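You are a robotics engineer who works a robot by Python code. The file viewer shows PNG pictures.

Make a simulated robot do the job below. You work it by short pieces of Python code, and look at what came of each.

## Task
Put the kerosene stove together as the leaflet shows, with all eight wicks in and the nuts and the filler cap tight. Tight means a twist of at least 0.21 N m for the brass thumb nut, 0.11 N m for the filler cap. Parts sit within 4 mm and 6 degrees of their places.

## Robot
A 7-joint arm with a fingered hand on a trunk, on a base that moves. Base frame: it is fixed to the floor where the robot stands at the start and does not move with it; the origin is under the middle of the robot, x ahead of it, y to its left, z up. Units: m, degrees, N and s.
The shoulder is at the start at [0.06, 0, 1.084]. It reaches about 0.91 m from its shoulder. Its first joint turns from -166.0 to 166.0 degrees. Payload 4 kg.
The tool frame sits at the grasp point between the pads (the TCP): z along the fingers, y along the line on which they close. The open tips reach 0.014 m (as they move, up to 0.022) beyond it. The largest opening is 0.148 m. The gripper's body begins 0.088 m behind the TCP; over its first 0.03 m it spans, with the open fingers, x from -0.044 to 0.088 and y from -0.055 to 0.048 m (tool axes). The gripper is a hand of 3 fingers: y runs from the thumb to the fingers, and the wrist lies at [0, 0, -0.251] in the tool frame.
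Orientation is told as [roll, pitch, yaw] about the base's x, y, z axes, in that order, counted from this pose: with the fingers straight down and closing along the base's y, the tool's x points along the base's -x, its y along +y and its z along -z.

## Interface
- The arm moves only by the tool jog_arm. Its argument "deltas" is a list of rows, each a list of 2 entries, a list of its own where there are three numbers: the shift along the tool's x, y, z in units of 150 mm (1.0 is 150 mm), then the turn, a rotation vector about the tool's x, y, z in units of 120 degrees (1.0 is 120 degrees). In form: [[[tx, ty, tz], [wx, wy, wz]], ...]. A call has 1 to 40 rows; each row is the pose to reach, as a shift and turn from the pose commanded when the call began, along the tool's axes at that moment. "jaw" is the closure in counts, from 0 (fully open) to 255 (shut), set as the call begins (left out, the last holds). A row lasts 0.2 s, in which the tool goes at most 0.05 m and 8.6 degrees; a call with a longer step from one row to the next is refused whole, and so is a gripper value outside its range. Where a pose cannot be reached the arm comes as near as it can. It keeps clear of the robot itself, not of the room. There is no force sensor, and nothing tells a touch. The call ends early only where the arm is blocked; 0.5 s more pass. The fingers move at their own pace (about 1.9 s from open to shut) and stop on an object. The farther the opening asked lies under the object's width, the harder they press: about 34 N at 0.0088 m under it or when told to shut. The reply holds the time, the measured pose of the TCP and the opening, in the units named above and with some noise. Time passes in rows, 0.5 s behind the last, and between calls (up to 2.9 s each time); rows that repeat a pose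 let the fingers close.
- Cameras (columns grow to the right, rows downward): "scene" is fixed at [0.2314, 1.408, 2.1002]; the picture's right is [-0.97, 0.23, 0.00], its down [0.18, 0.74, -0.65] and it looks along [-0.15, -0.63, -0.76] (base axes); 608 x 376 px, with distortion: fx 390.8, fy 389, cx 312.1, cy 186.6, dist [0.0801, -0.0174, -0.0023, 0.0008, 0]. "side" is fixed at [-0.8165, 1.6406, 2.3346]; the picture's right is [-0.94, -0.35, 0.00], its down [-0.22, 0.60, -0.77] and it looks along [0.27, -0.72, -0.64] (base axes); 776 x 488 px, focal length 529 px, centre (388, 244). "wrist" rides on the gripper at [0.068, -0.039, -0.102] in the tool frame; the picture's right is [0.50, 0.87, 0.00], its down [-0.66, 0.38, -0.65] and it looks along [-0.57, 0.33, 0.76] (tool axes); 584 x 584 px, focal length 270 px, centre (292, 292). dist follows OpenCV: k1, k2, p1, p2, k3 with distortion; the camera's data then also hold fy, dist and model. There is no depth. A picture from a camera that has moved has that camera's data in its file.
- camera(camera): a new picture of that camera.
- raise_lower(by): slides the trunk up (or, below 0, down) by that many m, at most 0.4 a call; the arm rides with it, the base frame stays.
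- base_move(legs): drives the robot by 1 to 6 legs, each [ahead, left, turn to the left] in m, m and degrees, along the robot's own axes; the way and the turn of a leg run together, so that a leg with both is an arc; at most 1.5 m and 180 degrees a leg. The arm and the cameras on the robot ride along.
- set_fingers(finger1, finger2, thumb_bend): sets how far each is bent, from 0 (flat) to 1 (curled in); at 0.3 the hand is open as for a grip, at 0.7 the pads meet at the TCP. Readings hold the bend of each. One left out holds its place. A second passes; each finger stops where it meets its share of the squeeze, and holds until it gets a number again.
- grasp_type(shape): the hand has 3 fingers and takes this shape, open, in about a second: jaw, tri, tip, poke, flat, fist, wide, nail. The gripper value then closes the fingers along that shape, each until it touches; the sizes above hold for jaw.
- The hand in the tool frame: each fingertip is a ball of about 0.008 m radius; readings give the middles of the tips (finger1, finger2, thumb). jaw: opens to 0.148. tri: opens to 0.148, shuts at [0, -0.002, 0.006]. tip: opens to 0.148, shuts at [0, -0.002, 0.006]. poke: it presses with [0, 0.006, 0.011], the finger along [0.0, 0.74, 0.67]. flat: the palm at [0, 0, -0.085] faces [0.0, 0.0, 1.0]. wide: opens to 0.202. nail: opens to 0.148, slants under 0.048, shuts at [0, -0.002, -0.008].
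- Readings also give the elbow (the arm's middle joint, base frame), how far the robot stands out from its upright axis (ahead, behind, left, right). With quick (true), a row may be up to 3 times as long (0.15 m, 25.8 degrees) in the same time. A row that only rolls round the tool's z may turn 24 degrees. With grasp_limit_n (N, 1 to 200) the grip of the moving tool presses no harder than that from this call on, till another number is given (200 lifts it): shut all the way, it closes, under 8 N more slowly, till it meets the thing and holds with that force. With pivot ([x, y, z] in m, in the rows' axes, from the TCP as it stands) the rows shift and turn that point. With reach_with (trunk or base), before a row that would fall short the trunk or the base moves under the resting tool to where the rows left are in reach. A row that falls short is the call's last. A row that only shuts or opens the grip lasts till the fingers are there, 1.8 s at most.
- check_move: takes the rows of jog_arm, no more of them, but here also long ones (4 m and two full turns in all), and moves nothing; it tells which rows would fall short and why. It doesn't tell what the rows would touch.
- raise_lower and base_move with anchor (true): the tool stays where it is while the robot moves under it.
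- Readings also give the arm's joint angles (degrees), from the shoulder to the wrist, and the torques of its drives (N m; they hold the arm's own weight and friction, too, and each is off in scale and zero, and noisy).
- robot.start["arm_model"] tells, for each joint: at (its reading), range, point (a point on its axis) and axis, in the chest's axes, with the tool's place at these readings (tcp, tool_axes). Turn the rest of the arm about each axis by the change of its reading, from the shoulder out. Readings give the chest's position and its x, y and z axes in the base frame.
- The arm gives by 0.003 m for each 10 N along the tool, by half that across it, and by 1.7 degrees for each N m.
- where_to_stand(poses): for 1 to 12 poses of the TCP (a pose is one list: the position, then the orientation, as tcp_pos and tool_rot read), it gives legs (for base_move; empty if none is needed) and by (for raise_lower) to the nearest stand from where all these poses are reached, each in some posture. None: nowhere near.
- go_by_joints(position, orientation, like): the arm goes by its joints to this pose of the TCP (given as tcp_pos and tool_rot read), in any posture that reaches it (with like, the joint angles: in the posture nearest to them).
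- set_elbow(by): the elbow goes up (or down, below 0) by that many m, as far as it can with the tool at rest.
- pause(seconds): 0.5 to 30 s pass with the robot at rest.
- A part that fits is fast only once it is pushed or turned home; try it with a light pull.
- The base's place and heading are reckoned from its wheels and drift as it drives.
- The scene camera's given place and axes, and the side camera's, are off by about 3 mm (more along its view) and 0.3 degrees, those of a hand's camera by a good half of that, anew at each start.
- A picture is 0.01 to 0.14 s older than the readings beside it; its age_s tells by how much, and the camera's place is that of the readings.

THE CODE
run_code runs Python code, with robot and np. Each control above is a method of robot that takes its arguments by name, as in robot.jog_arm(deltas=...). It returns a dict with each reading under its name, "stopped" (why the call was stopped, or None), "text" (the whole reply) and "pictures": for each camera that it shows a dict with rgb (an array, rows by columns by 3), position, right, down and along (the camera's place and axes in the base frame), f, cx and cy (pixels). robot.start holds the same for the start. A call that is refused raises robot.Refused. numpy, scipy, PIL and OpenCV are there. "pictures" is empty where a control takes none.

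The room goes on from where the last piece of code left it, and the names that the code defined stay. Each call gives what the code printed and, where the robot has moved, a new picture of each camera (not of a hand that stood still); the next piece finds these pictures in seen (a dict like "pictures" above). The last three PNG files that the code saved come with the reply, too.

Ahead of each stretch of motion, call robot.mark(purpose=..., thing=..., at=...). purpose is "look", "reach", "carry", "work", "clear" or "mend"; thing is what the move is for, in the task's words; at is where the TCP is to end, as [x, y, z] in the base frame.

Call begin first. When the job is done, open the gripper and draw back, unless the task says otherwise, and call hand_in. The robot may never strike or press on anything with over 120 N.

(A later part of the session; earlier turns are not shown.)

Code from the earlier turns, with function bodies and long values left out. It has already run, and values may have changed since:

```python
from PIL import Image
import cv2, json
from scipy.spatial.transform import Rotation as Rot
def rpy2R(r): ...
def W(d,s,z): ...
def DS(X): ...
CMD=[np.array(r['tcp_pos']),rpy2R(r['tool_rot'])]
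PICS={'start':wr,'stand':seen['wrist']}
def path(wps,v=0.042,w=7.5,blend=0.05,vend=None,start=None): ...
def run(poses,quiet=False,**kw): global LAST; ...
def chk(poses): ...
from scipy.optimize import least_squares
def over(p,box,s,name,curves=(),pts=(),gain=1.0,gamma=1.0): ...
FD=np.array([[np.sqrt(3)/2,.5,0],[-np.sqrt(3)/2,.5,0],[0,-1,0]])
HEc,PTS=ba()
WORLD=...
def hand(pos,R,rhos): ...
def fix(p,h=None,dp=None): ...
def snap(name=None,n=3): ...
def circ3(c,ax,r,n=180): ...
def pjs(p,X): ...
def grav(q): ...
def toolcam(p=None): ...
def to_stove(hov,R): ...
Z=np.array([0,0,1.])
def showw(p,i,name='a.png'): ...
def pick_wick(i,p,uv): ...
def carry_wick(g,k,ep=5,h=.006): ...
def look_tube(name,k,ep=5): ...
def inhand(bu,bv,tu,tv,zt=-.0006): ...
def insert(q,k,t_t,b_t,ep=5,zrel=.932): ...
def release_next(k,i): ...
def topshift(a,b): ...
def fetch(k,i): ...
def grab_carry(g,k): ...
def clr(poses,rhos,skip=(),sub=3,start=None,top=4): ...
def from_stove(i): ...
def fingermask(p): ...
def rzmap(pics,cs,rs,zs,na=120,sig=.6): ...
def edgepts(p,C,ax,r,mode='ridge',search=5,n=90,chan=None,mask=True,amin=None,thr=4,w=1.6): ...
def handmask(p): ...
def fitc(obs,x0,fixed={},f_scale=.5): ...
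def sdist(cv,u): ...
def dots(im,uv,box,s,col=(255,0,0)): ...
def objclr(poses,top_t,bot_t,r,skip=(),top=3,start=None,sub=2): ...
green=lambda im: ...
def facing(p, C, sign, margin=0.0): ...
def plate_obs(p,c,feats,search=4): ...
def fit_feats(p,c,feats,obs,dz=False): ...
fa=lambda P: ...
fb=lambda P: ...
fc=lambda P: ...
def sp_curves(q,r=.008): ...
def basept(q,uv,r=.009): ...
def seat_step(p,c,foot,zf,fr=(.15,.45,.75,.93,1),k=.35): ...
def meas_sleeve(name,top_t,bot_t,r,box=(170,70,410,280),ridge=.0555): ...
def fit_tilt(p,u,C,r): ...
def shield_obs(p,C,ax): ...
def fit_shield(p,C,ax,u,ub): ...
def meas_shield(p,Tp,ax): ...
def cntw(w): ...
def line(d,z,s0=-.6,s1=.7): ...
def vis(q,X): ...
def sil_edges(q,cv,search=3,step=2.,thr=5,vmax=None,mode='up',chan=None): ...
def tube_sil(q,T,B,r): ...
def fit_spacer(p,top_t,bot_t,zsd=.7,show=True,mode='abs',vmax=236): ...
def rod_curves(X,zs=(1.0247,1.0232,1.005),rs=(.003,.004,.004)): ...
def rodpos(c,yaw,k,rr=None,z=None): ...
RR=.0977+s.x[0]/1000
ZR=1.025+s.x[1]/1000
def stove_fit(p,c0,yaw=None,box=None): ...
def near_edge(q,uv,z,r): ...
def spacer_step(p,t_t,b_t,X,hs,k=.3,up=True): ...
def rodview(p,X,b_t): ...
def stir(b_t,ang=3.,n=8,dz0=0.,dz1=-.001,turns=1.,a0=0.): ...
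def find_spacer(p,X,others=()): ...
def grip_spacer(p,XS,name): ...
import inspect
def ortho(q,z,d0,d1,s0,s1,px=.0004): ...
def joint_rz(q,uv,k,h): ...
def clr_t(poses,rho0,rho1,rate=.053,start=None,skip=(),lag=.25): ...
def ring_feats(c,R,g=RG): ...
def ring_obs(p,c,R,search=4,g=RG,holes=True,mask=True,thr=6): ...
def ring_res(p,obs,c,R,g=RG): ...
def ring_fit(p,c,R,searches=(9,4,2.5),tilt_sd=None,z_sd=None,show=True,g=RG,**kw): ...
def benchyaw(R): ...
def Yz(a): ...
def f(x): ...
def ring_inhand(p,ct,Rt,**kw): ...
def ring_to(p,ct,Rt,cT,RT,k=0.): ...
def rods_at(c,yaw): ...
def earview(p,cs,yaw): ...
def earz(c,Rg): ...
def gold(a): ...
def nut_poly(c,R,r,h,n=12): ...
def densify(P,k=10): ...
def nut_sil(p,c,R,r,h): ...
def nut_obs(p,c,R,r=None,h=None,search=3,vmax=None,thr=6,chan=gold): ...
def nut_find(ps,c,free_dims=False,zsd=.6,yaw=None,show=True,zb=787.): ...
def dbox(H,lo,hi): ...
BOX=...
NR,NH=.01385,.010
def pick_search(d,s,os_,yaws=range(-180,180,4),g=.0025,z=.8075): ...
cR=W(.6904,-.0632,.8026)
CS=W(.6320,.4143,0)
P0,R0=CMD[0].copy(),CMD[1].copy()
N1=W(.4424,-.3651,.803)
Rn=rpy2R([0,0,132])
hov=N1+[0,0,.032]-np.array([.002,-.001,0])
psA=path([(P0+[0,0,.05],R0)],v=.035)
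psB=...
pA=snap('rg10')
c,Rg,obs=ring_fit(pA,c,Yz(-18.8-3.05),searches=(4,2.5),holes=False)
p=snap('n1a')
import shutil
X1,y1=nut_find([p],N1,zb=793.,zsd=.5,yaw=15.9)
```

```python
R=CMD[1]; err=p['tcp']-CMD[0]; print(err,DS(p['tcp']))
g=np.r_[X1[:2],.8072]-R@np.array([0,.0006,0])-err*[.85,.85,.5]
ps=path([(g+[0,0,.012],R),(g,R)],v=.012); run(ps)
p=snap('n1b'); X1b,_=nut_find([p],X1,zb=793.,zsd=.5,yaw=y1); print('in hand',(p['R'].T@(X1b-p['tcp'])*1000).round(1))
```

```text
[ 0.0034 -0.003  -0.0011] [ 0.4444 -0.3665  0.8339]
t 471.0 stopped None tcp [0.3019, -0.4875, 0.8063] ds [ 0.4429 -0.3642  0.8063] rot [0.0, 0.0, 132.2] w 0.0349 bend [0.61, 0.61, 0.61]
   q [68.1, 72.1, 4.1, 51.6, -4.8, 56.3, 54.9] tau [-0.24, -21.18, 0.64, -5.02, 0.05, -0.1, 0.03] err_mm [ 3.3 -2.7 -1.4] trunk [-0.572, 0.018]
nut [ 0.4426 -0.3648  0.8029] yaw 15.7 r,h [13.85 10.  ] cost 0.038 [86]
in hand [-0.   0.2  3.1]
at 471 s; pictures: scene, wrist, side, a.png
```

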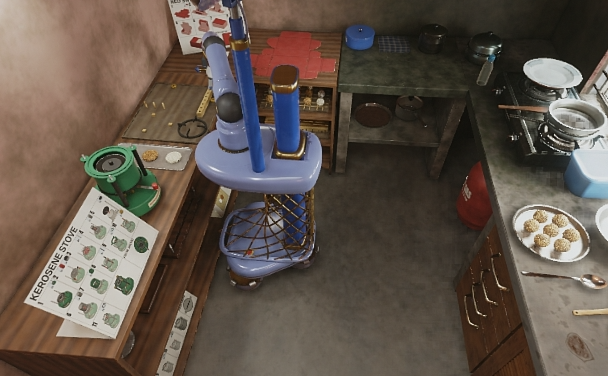

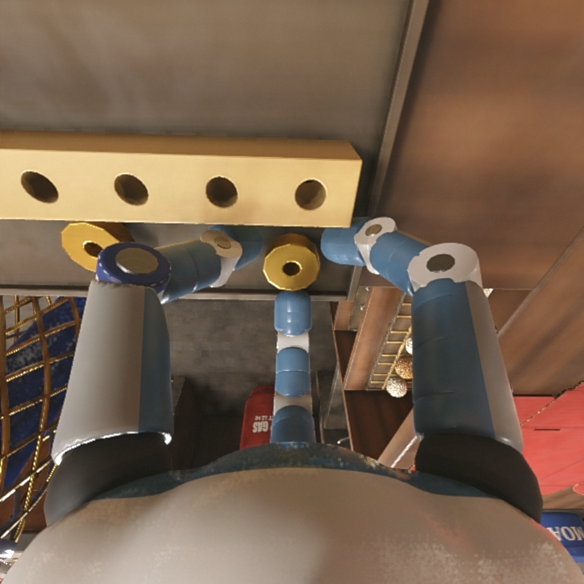

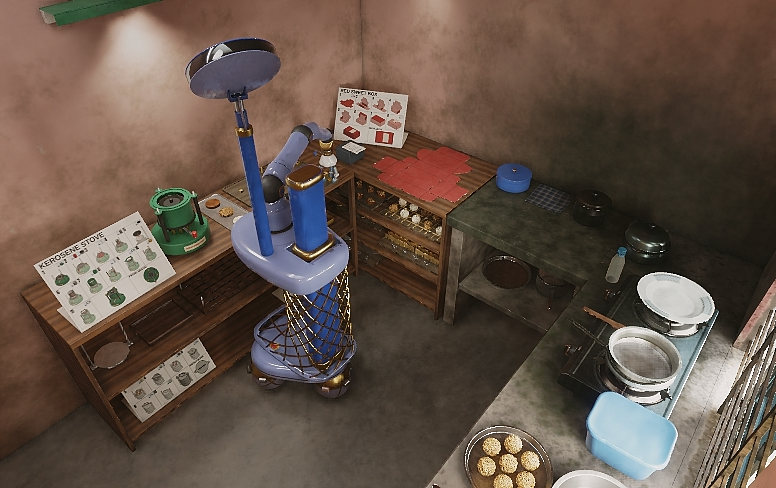

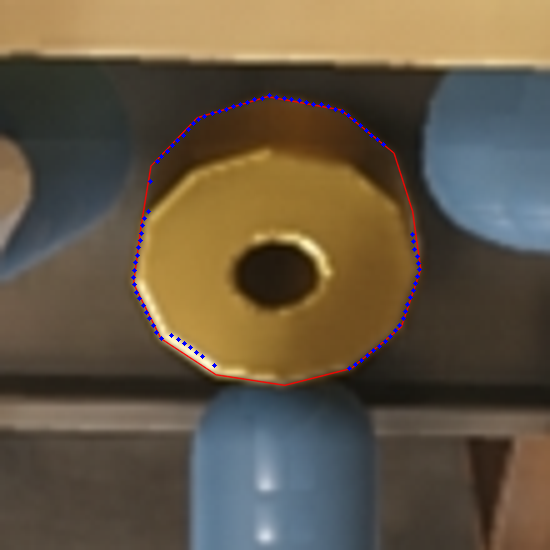

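```python
def nut_inhand(p,ct,Rt,show=True,searches=(4,2),tilt_sd=4.,hole=True):
    tc=toolcam(p); tc['tips']=p['tips']; m=np.zeros((584,584),bool); tc['hm']=m
    def bluemask(o):
        px=p['rgbf'][o[:,1].astype(int),o[:,0].astype(int)]; return np.ones(len(o),bool)
    R0_=Rt.copy()
    for se in searches:
        o=nut_obs(tc,ct,Rt,search=se,thr=10)
        t,_=nut_poly(ct,Rt,NR-.0004,NH); top=densify(pjs(tc,t),12)
        o2=sil_edges(tc,top,search=se*.7,step=1.5,thr=8,mode='down'); c0=pjs(tc,ct[None])[0]; o2=o2[(o2[:,1]<c0[1]-12)]
        h=edgepts(tc,ct,Rt[:,2],.0042,mode='up',search=se*.7,n=30,mask=False,thr=10) if hole else np.zeros((0,2))
        un=lambda x:(ct+x[:3]/1000,Rot.from_rotvec(np.radians(x[3:6])).as_matrix()@Rt)
        def f(x):
            c,R=un(x); t,_=nut_poly(c,R,NR-.0004,NH)
            r=[sdist(nut_sil(tc,c,R,NR,NH),o)]
            if len(o2): r.append(sdist(densify(pjs(tc,t),12),o2)*.5)
            if len(h): r.append(sdist(pjs(tc,circ3(c,R[:,2],.0042+x[6]/1000,40)),h))
            r=np.concatenate(r); r=np.sign(r)*.4*np.sqrt(np.log1p((r/.4)**2))
            return np.r_[r,np.degrees(np.cross(R0_[:,2],R[:,2]))/tilt_sd*.4,x[6]*2]
        s=least_squares(f,np.zeros(7)); ct,Rt=un(s.x)
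    c=p['tcp']+p['R']@ct; ax=p['R']@Rt[:,2]
    print('nut top',DS(c).round(4),'tilt(d,s)',np.degrees(DS(ax)[:2]).round(1),'in hand',(ct*1000).round(1),np.degrees(Rt[:2,2]).round(1),'yaw in hand',round(np.degrees(np.arctan2(Rt[1,0],Rt[0,0])),1),'res',np.median(np.abs(s.fun)).round(2),len(o),len(o2),len(h))
    if show:
        u=pjs(tc,ct[None])[0].astype(int); bx=(u[0]-50,u[1]-60,u[0]+50,u[1]+50); im=over(tc,bx,7,None,gamma=.8); im0=im.copy()
        for cv in (nut_sil(tc,ct,Rt,NR,NH),pjs(tc,nut_poly(ct,Rt,NR-.0004,NH)[0]),pjs(tc,circ3(ct,Rt[:,2],.0042,40))):
            cv2.polylines(im,[np.round(((cv-bx[:2])*7-.5)*16).astype(np.int32)],False,(255,0,0),1,cv2.LINE_AA,4)
        dots(im,np.vstack([o,o2,h]),bx,7,(0,0,255)); Image.fromarray(np.hstack([im,im0])).save('a.png')
    return ct,Rt
run([(CMD[0].copy(),CMD[1].copy())]*2,jaw=255,grasp_limit_n=12)
p=snap('n1c'); print(p['tips'])
nt=p['R'].T@(X1b-p['tcp']); nR=p['R'].T@Yz(15.7)
nt,nR=nut_inhand(p,nt,nR)
```

```text
t 472.1 stopped None tcp [0.303, -0.4874, 0.8058] ds [ 0.4439 -0.3638  0.8058] rot [0.0, 0.1, 132.1] w 0.0248 bend [0.65, 0.64, 0.64]
   q [68.1, 72.1, 4.2, 51.7, -4.7, 56.2, 54.9] tau [-0.05, -21.93, 0.67, -6.12, 0.05, -0.06, 0.01] err_mm [ 4.4 -2.6 -1.9] trunk [-0.572, 0.018]
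[[0.0156, 0.0092, 0.0048], [-0.0167, 0.01, 0.0057], [0.0002, -0.018, 0.0049]]
nut top [ 0.4426 -0.3657  0.8032] tilt(d,s) [1.  0.7] in hand [-0.3  1.5  2.2] [ 0.7 -1.1] yaw in hand -63.9 res 0.15 62 29 30
at 472 s; pictures: scene, wrist, side, a.png
```

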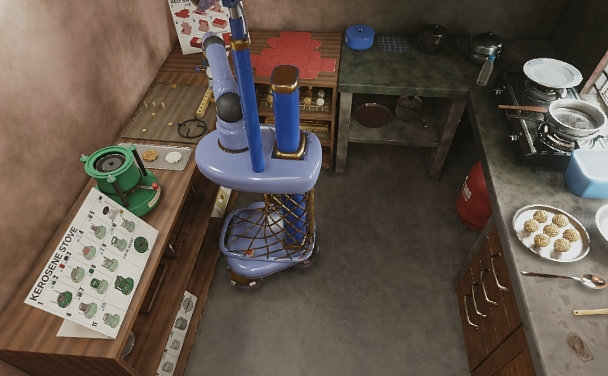

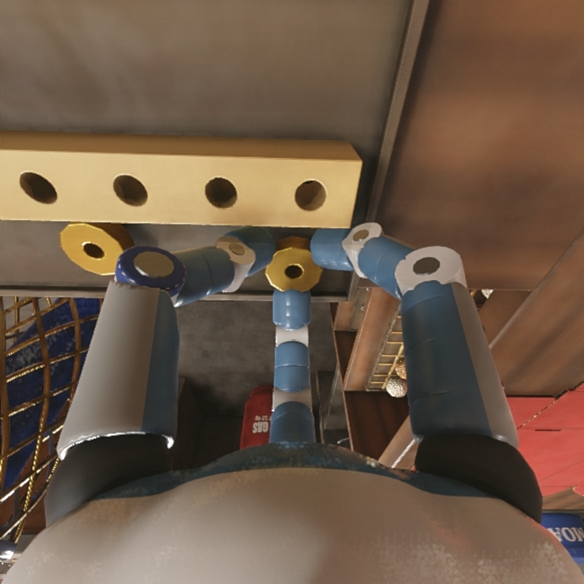

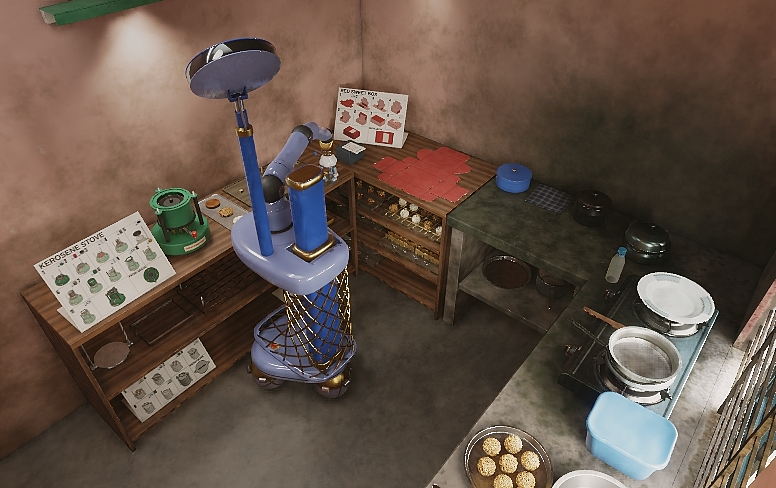

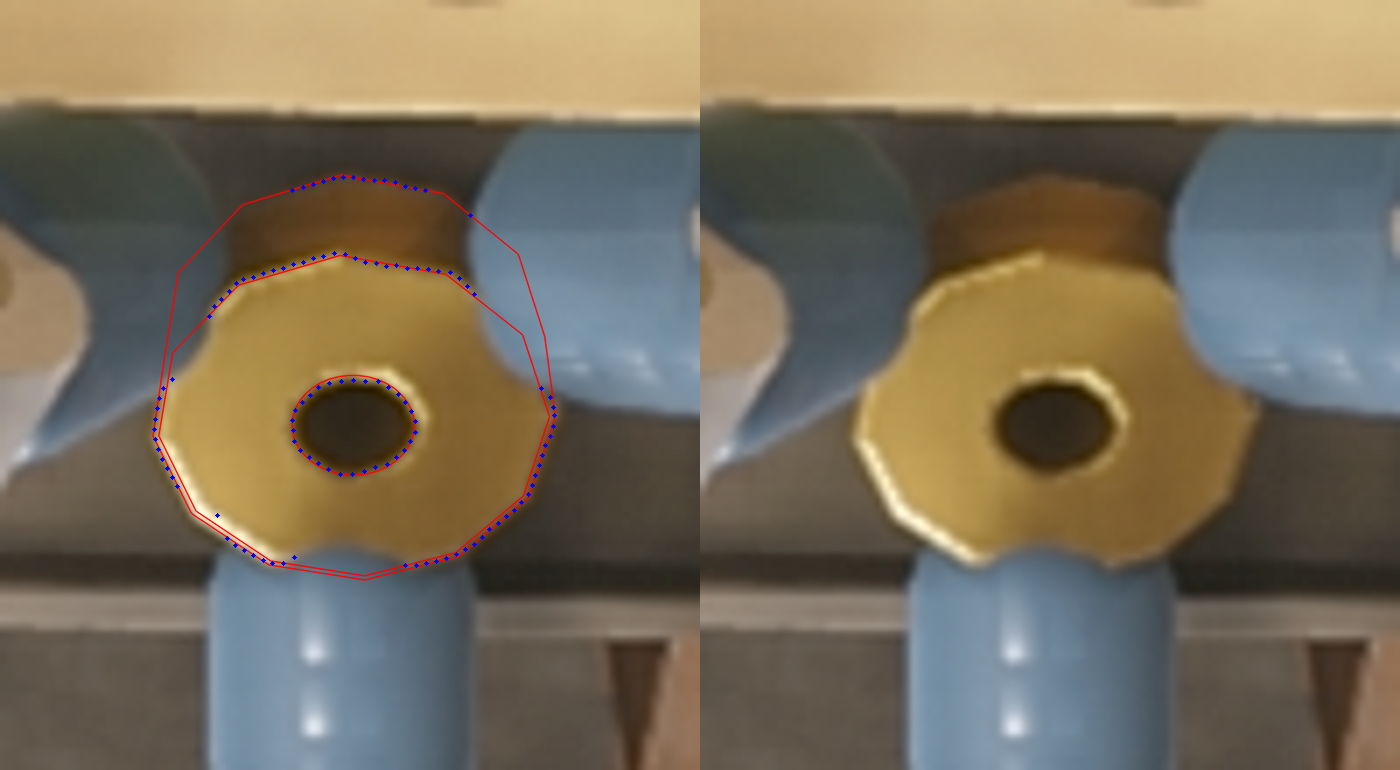

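```python
RODT=[x+[0,0,ZR] for x in rods_at(W(.6317,.4141,0),-3.07)]
P0,R0=CMD[0].copy(),CMD[1].copy()
Ry=lambda y:rpy2R([0,0,y])
hov=RODT[1]+[0,0,.020+.016]-Ry(88)@nt-np.array([.0015,-.001,0])
ps=path([(P0+[0,0,.02],R0),(P0+[0,0,.06],R0),(W(.47,-.13,.985),Ry(-128)),(W(.52,.13,1.085),Ry(-25)),(W(.57,.39,1.09),Ry(70)),(hov+W(-.002,-.012,.016),Ry(88)),(hov,Ry(88))],v=.046,w=18,blend=.04)
clr(ps,.018); print(len(ps)); chk(ps)
print([DS(x[0]).round(3).tolist() for x in ps[:5]])
```

```text
clear [('rodB', 0.0265), ('ring', 0.0387), ('flange', 0.0425), ('earB', 0.0426)]
23
every row is in reach
fingertips at the last pose, as now bent (base frame): [[0.709, 0.269, 1.059], [0.709, 0.301, 1.059], [0.736, 0.284, 1.059]]
[[0.439, -0.363, 0.833], [0.441, -0.351, 0.873], [0.446, -0.311, 0.894], [0.451, -0.27, 0.914], [0.457, -0.23, 0.935]]
at 472 s; pictures: scene, wrist, side
```

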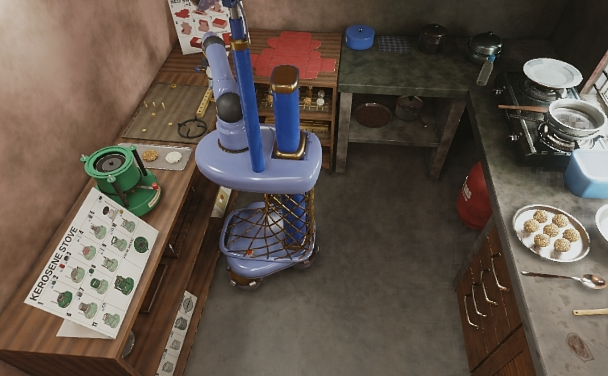

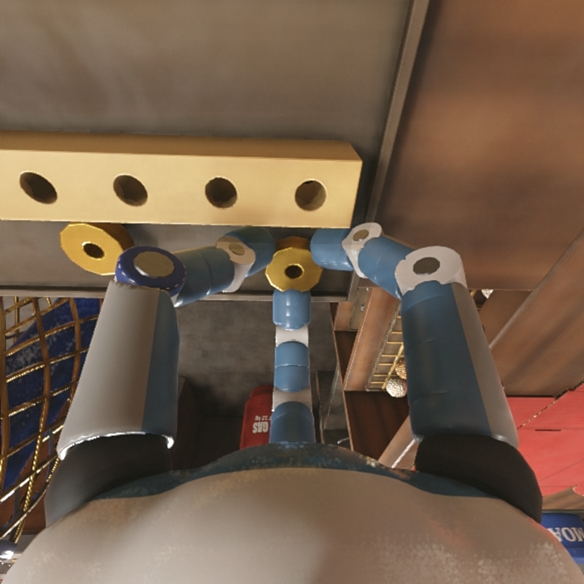

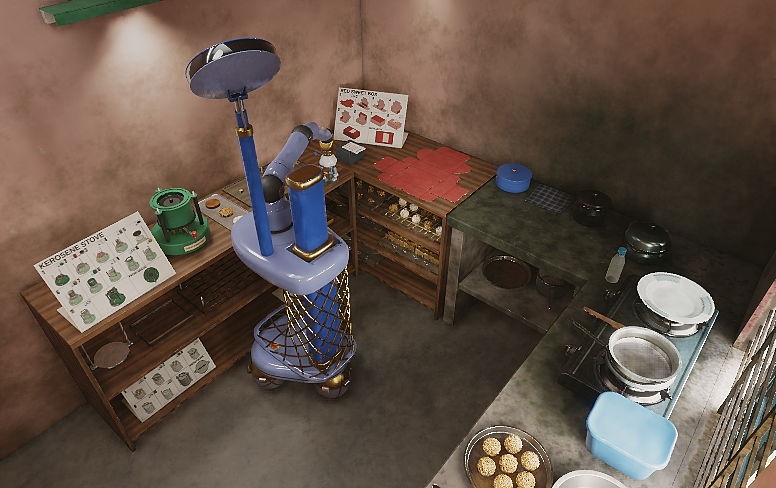

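```python
robot.mark(purpose='carry',thing='brass thumb nut',at=[float(v) for v in RODT[1]+[0,0,.016]])
st=(P0+[0,0,.010],R0)
ps=[st]+path([(P0+[0,0,.07],R0),(W(.50,-.13,.985),Ry(-128)),(W(.555,.13,1.085),Ry(-25)),(W(.58,.39,1.09),Ry(70)),(hov+W(-.001,-.012,.016),Ry(88)),(hov,Ry(88))],v=.046,w=18,blend=.03,start=st)
clr(ps,.018); run(ps,quick=True)
p=snap('n1d'); nt,nR=nut_inhand(p,nt,nR)
Image.fromarray(over(p,(200,130,390,320),6,None,curves=[circ3(RODT[1],Z,.003),circ3(np.r_[RODT[1][:2],1.0073],Z,.0151),circ3(np.r_[RODT[1][:2],1.0073],Z,.004)])).save('c.png')
```

```text
clear [('rodB', 0.0265), ('ring', 0.0387), ('flange', 0.0425), ('earB', 0.0426)]
t 478.1 stopped None tcp [0.719, 0.285, 1.0643] ds [0.5888 0.5015 1.0643] rot [-0.1, 0.1, 88.0] w 0.0243 bend [0.65, 0.64, 0.64]
   q [7.2, 48.3, 73.3, 88.1, -46.8, 78.8, -126.7] tau [-0.33, -14.28, 5.54, -4.67, 0.01, 0.01, -0.01] err_mm [ 1.4 -1.1 -0.2] trunk [-0.572, 0.018]
nut top [0.5861 0.5024 1.0601] tilt(d,s) [ 2.  -2.2] in hand [-2.2  2.6  4.1] [ 2.7 -1.4] yaw in hand -63.8 res 0.17 74 30 30
at 478 s; pictures: scene, wrist, side, a.png, c.png
```

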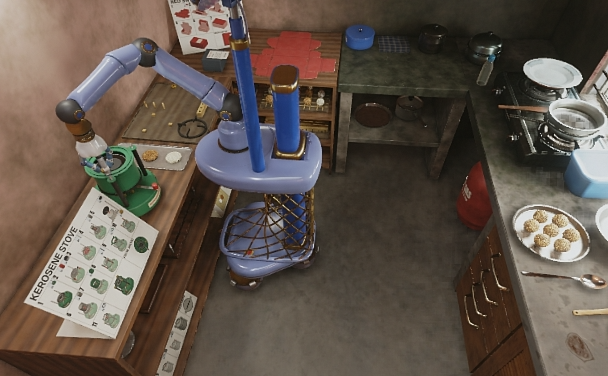

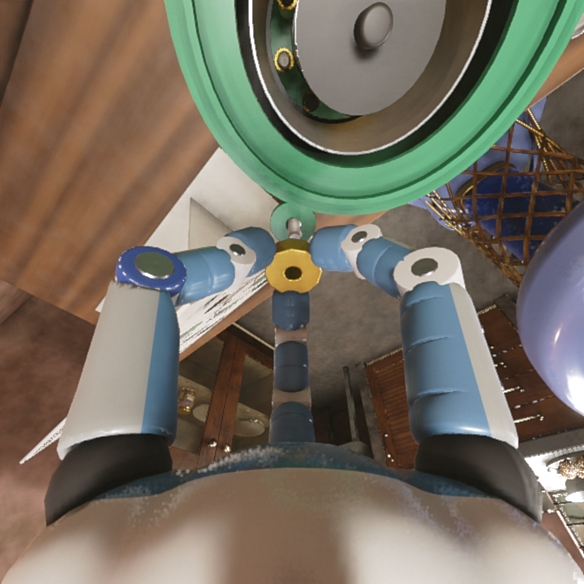

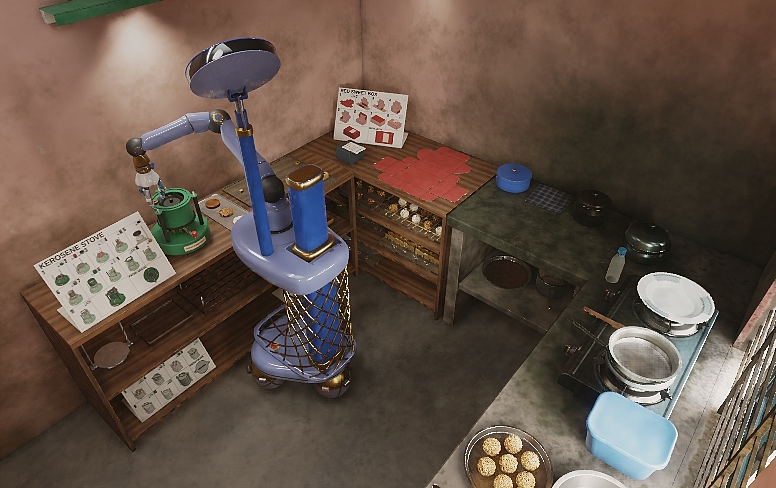

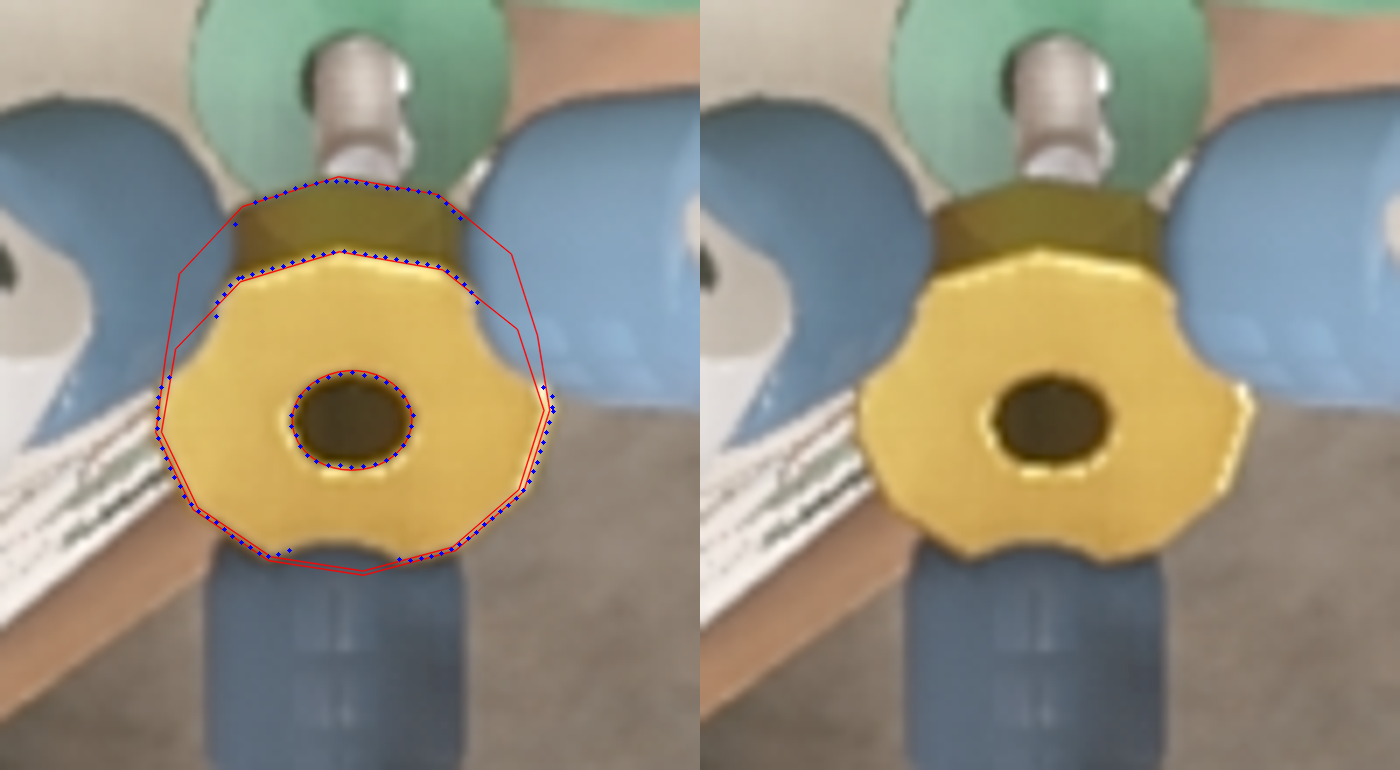

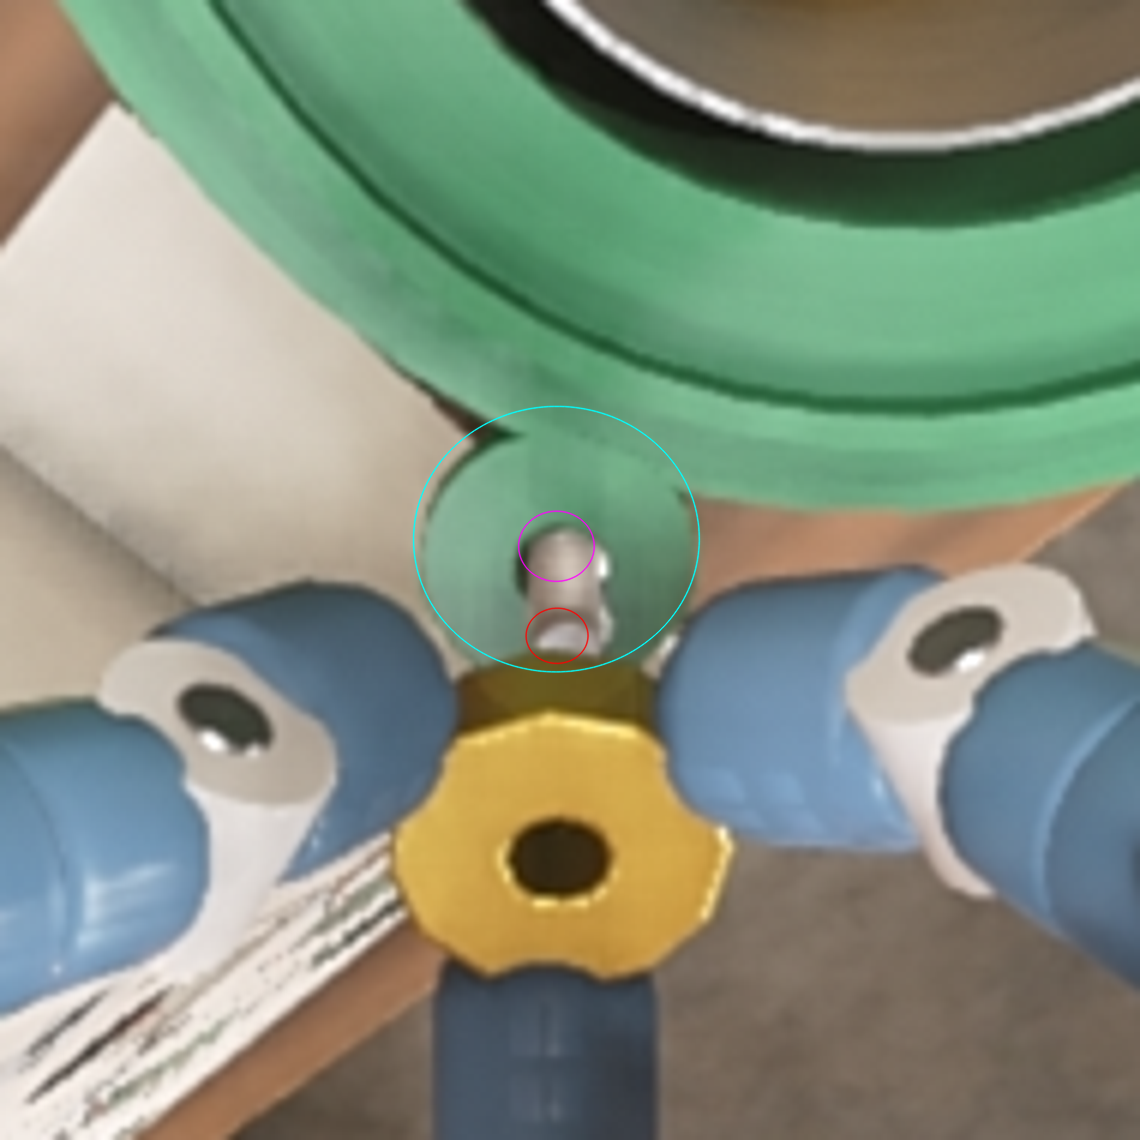

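```python
def circum(tips):
    T=np.array(tips)[:,:2]; A=2*(T[1:]-T[0]); b=(T[1:]**2).sum(1)-(T[0]**2).sum(); c=np.linalg.solve(A,b); return c,np.linalg.norm(T[0]-c)
print(circum(p['tips']),circum(PICS['n1c']['tips']),p['tips'])
c,Rg,obs=ring_fit(p,W(.6317,.4141,1.0072),Yz(-18.8-3.07),searches=(8,4,2.5),holes=False,tilt_sd=.05); print(DS(c),benchyaw(Rg),np.degrees(DS(Rg[:,2]))[:2]); earz(c,Rg)
E=c+Rg@np.array([np.cos(np.radians(120)),np.sin(np.radians(120)),0])*RR; print('ear',DS(E),'tool',(p['R'].T@(E-p['tcp'])*1000).round(1))
_=stove_fit(p,CS)
print(HEc, p['read'][0]-p['tcp'])
```

```text
(array([-0.0006,  0.    ]), np.float64(0.01803417312450928)) (array([-0.0008,  0.0005]), np.float64(0.018537300638440116)) [[0.0152, 0.0087, 0.0045], [-0.0163, 0.0089, 0.0048], [0.0002, -0.018, 0.0049]]
res 0.12 {'o': 65, 'e1': 9}
[0.6298 0.4156 1.007 ] -2.989825361691249 [0.0007 0.0001]
ear z [1.007, 1.007, 1.007]
ear [0.5853 0.5029 1.007 ] tool [-2.8  3.3 57.2]
sleeve rim [0.6298 0.4154 0.9931] 0.27 53
[-0.0015  0.001   0.0002  0.0025 -0.0037  0.001 ] [-0.0002  0.0005  0.0001]
at 478 s; pictures: a.png
```

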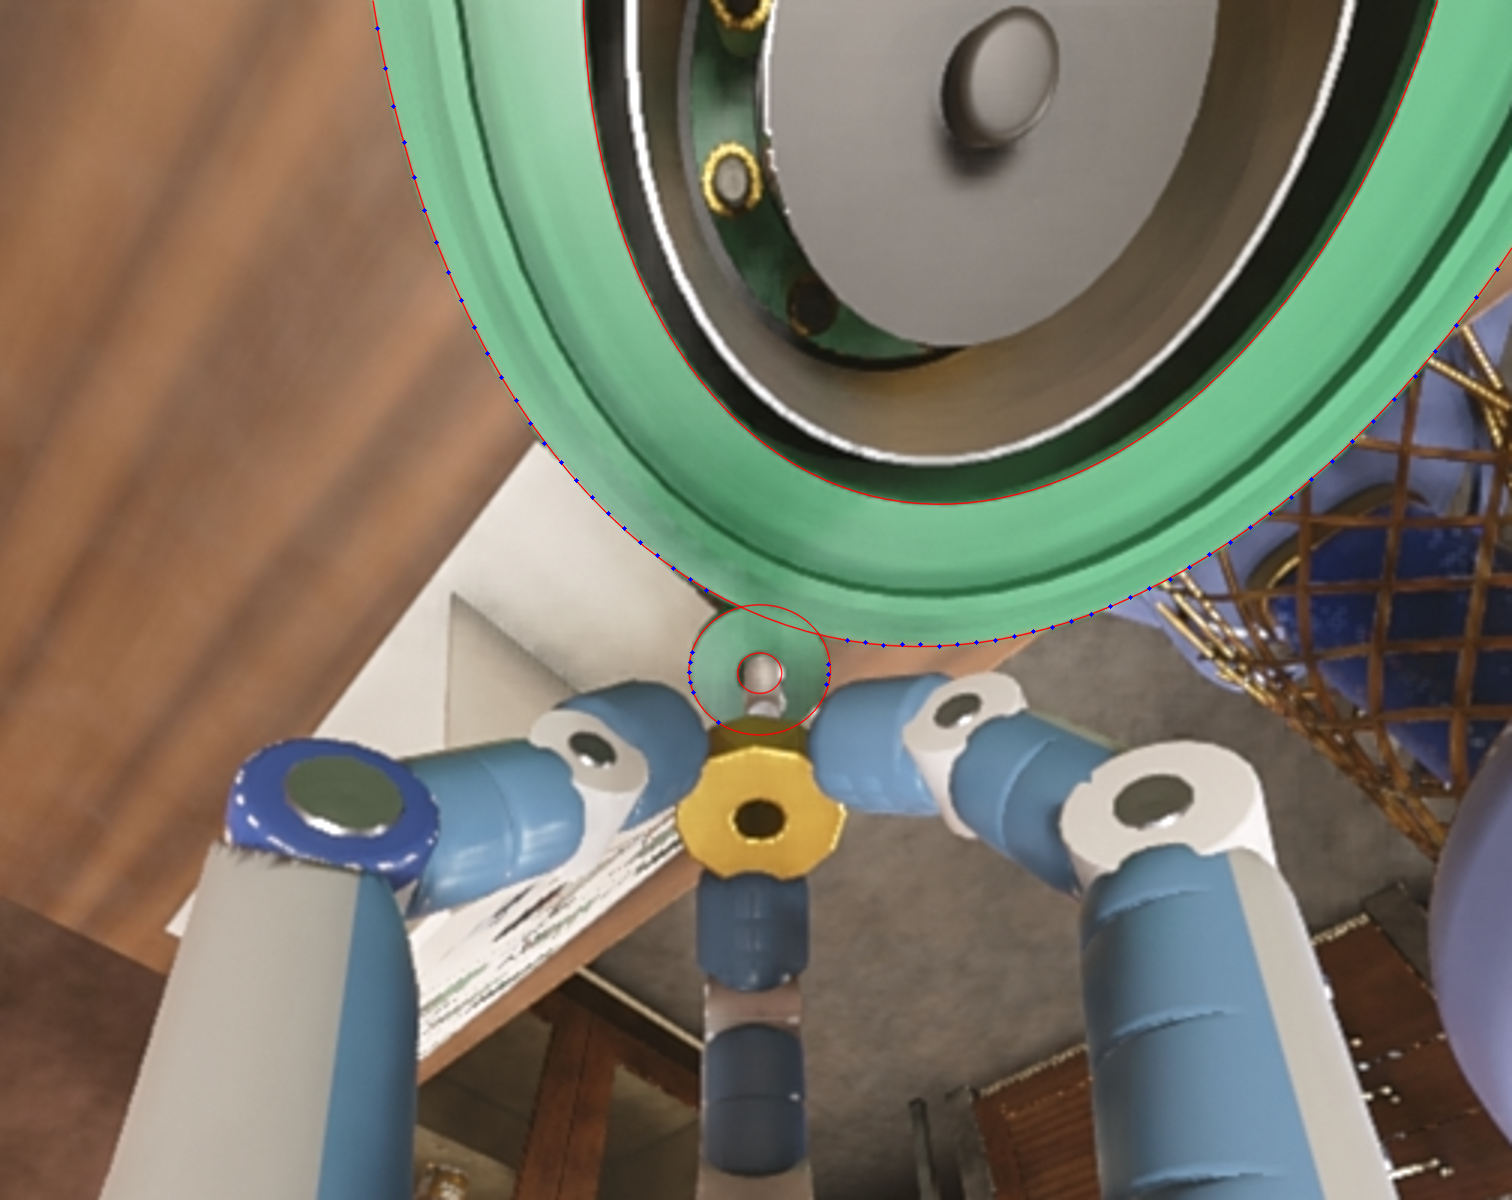

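```python
UC=np.array([.866,-.5,0]); BIAS=-.0012*UC     # where the roll axis appears in the camera model's tool frame
src=inspect.getsource(nut_inhand).replace("x[6]*2]","x[6]*2,(c@UC-u0)*1000/usd]").replace("R0_=Rt.copy()","R0_=Rt.copy(); u0=(np.r_[circum(p['tips'])[0],0]+BIAS)@UC").replace("hole=True)","hole=True,usd=.15)")
exec(src)
nt,nR=nut_inhand(p,nt,nR,show=False)
def rod_from_ear(p,k,c0,show=True,h=1.0073):
    c,Rg,obs=ring_fit(p,c0,Yz(-18.8-3.05),searches=(6,3,2),holes=False,tilt_sd=.05,show=False)
    E=c+Rg@np.array([np.cos(np.radians(120*k)),np.sin(np.radians(120*k)),0])*RR; print('ring',DS(c).round(4),round(benchyaw(Rg),2),'ear',DS(E).round(4)); return c,E
cR=c
Xr=near_edge(p,(200+566/6,130+528/6),1.0073,.0039); print('rod base',DS(Xr),'tip',DS(near_edge(p,(200+566/6,130+620/6),ZR,.003)))
dE=np.r_[(Xr-E)[:2],0]; print(DS(dE))
```

```text
nut top [0.5871 0.5015 1.0619] tilt(d,s) [ 1.  -0.6] in hand [-1.   1.9  2.3] [ 0.8 -0.9] yaw in hand -63.8 res 0.15 75 29 30
rod base [0.5853 0.5019 1.0073] tip [0.5858 0.5016 1.0263]
[ 0.    -0.001  0.   ]
at 478 s; pictures: none, as the robot has not moved
```

```python
def nut_to(p,nt,nR,X,level=True):
    """command that brings the nut's top centre to X (change from the measured pose), levelled"""
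    c=p['tcp']+p['R']@nt; ax=p['R']@nR[:,2]; dR=np.eye(3)
    if level:
        v=np.cross(ax,Z); dR=Rot.from_rotvec(v*level).as_matrix()
    Rc=dR@CMD[1]; cc=CMD[0]+CMD[1]@nt
    return (cc+(X-c)-Rc@nt,Rc)
tg=nut_to(p,nt,nR,W(.5855,.5018,1.0453),level=.5)
run(path([tg],v=.008))
p=snap('n1e'); nt,nR=nut_inhand(p,nt,nR)
cR,E=rod_from_ear(p,1,cR); print('rod',DS(E+dE))
```

```text
t 480.0 stopped None tcp [0.7177, 0.2863, 1.0473] ds [0.5871 0.5023 1.0473] rot [-0.5, 0.1, 88.0] w 0.0235 bend [0.65, 0.64, 0.64]
   q [7.2, 48.8, 72.3, 90.5, -48.0, 76.2, -125.4] tau [-0.15, -14.35, 5.55, -4.74, -0.1, -0.01, 0.01] err_mm [ 1.5 -0.6 -0.7] trunk [-0.572, 0.018]
nut top [0.5847 0.5024 1.0449] tilt(d,s) [ 1.6 -1. ] in hand [-1.3  2.3  3. ] [ 1.5 -1.7] yaw in hand -63.7 res 0.15 78 29 30
res 0.18 {'o': 52}
ring [0.6304 0.4157 1.0078] 4.12 ear [0.5755 0.4968 1.0078]
rod [0.5755 0.4958 1.0078]
at 480 s; pictures: scene, wrist, side, a.png
```

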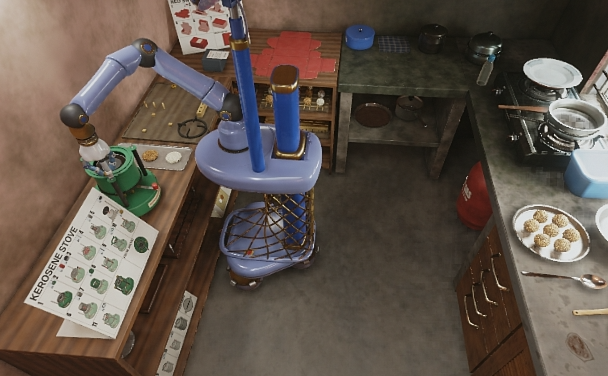

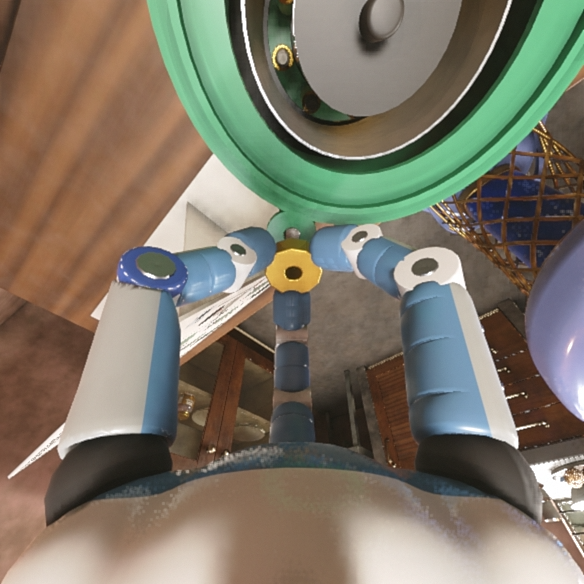

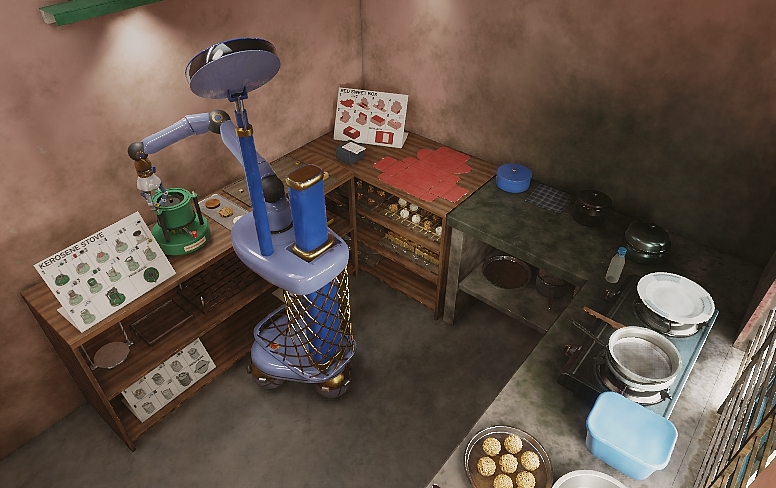

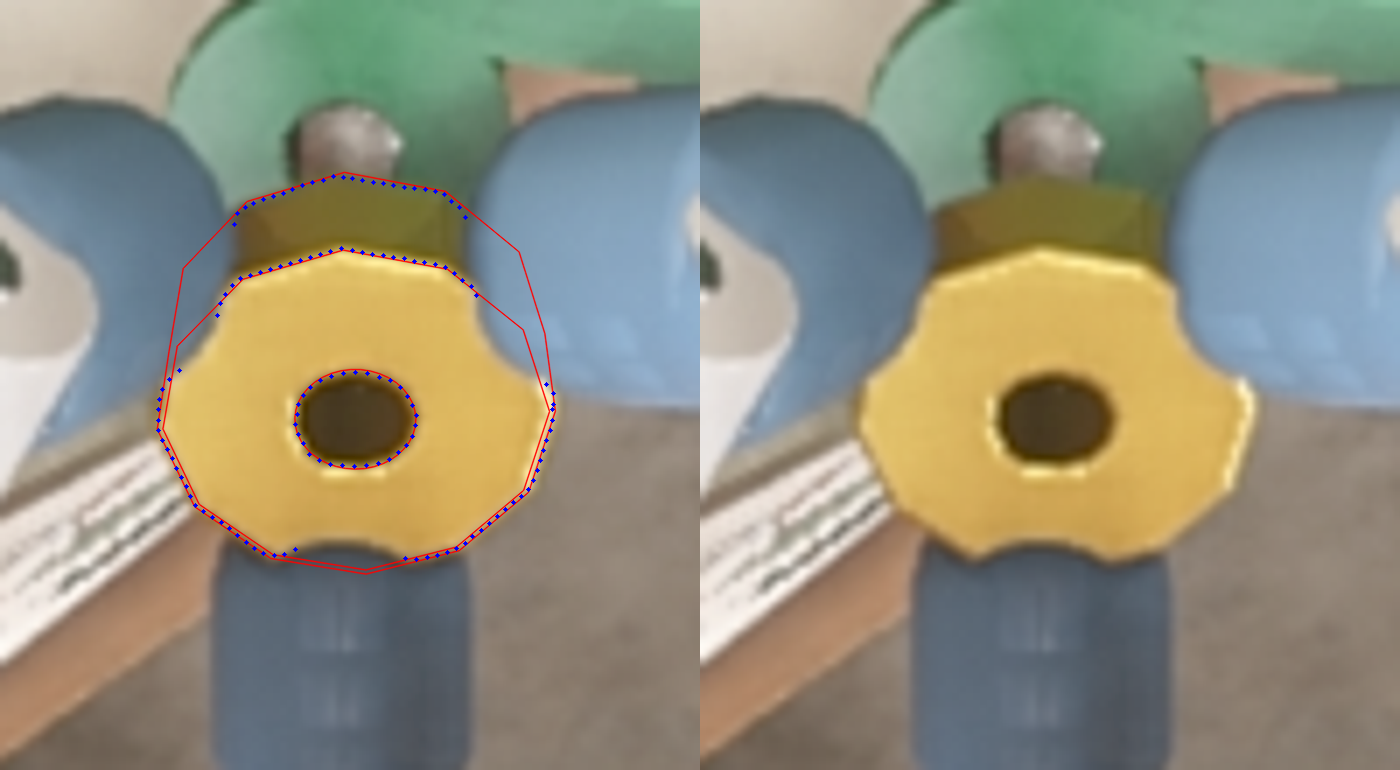

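```python
u=pjs(toolcam(p),nt[None])[0].astype(int); org=np.array([u[0]-50,u[1]-60]); print(org)
Xr=near_edge(p,org+np.array([349,103])/7,1.0073,.0039); print('rod',DS(Xr))
c=p['tcp']+p['R']@nt; hub=c-p['R']@nR[:,2]*.016; print('hub',DS(hub))
sh=np.r_[(Xr+W(.0001,0,0)-hub)[:2],0]*.75; print(DS(sh))
P0,R0=CMD[0].copy(),CMD[1].copy()
run([(P0+sh+[0,0,-.001],R0),(P0+sh+[0,0,-.0035],R0),(P0+sh+[0,0,-.006],R0)])
p=snap('n1f'); nt,nR=nut_inhand(p,nt,nR)
```

```text
[243 213]
rod [0.5857 0.5022 1.0073]
hub [0.5842 0.5027 1.0289]
[ 0.0012 -0.0004  0.    ]
t 480.9 stopped None tcp [0.7181, 0.2845, 1.0412] ds [0.5881 0.5007 1.0412] rot [-0.5, 0.1, 88.0] w 0.0235 bend [0.65, 0.64, 0.64]
   q [7.2, 49.2, 71.8, 90.9, -48.4, 75.5, -125.4] tau [0.6, -14.64, 5.79, -4.29, -0.1, -0.01, 0.0] err_mm [ 1.  -1.7 -0.8] trunk [-0.572, 0.018]
nut top [0.5855 0.5015 1.0381] tilt(d,s) [ 1.8 -1.5] in hand [-1.5  2.4  3.3] [ 2.1 -1.8] yaw in hand -64.8 res 0.16 79 29 30
at 481 s; pictures: scene, wrist, side, a.png
```

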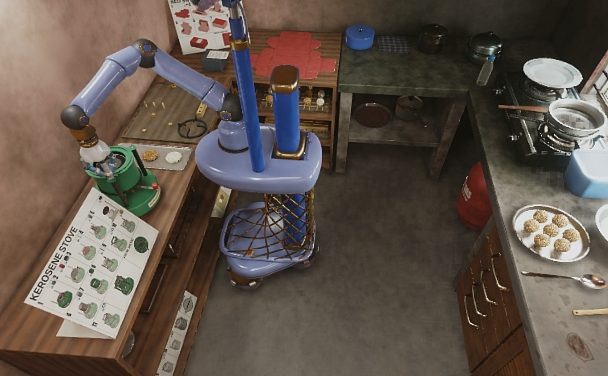

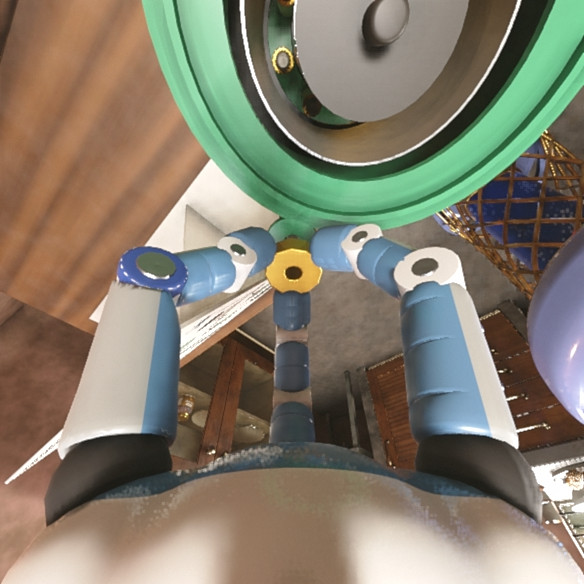

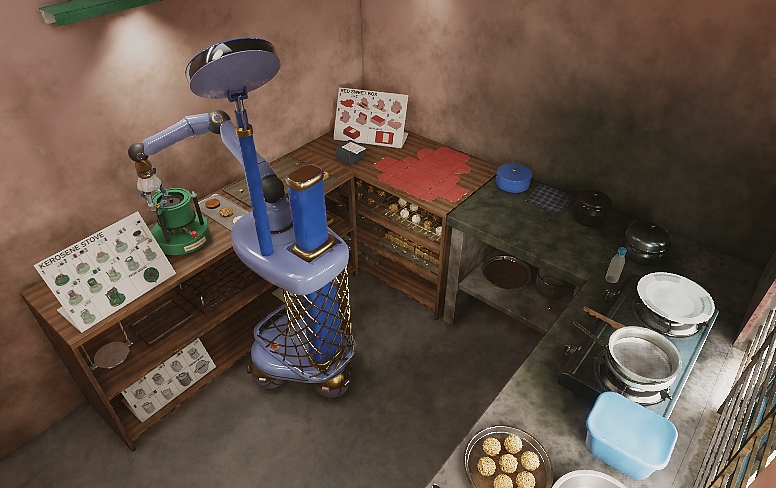

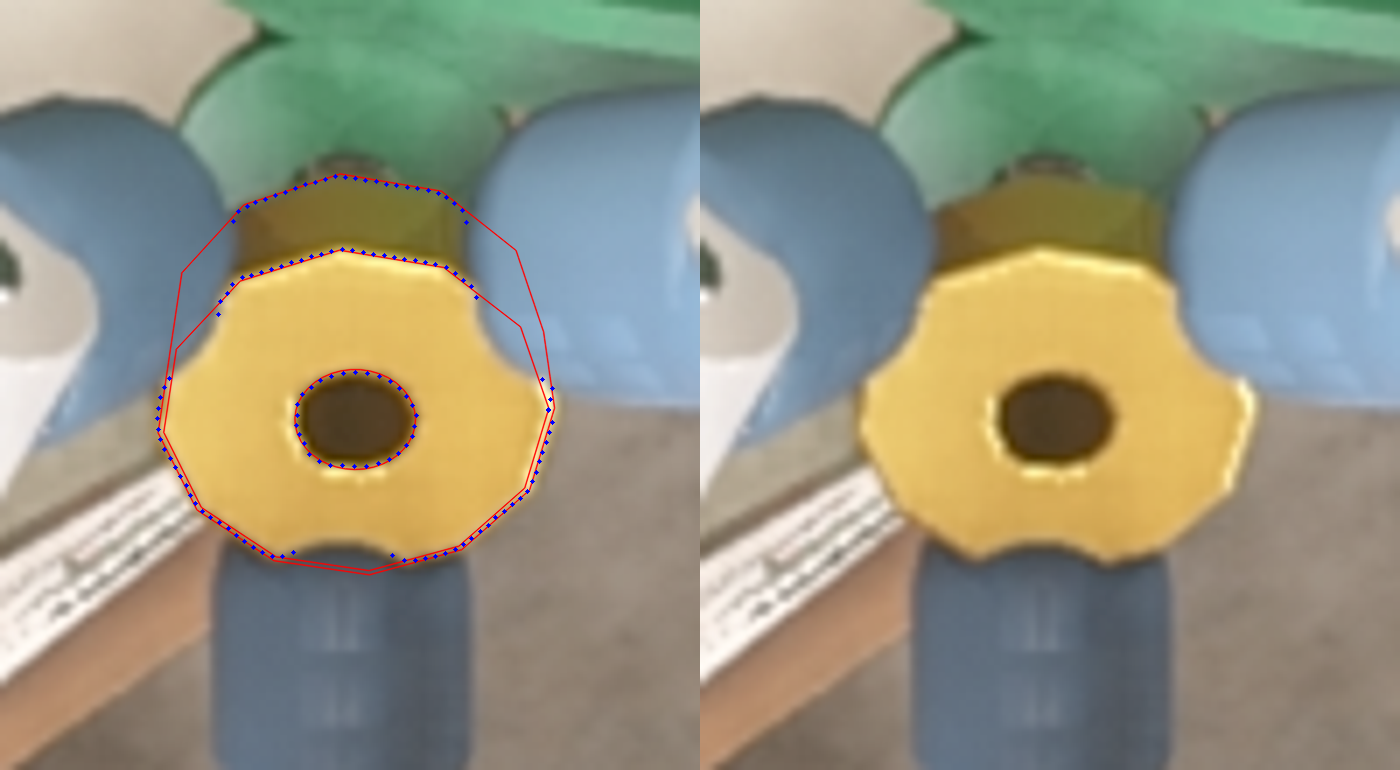

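```python
P0,R0=CMD[0].copy(),CMD[1].copy()
sh=W(-.0001,.0003,0)
run([(P0+sh+[0,0,-.0025],R0),(P0+sh+[0,0,-.005],R0)])
p=snap('n1g'); nt,nR=nut_inhand(p,nt,nR)
```

```text
t 481.7 stopped None tcp [0.7187, 0.286, 1.0377] ds [0.5882 0.5024 1.0377] rot [-0.5, 0.1, 88.0] w 0.0235 bend [0.65, 0.64, 0.64]
   q [6.9, 49.5, 71.4, 91.1, -48.7, 75.0, -125.1] tau [-0.17, -14.68, 5.73, -4.61, -0.06, -0.09, 0.01] err_mm [ 1.6 -0.5  0.7] trunk [-0.572, 0.018]
nut top [0.5856 0.5022 1.0338] tilt(d,s) [ 1.7 -2.7] in hand [-1.1  2.5  3.3] [ 3.1 -1.4] yaw in hand -64.8 res 0.12 78 30 29
at 482 s; pictures: scene, wrist, side, a.png
```

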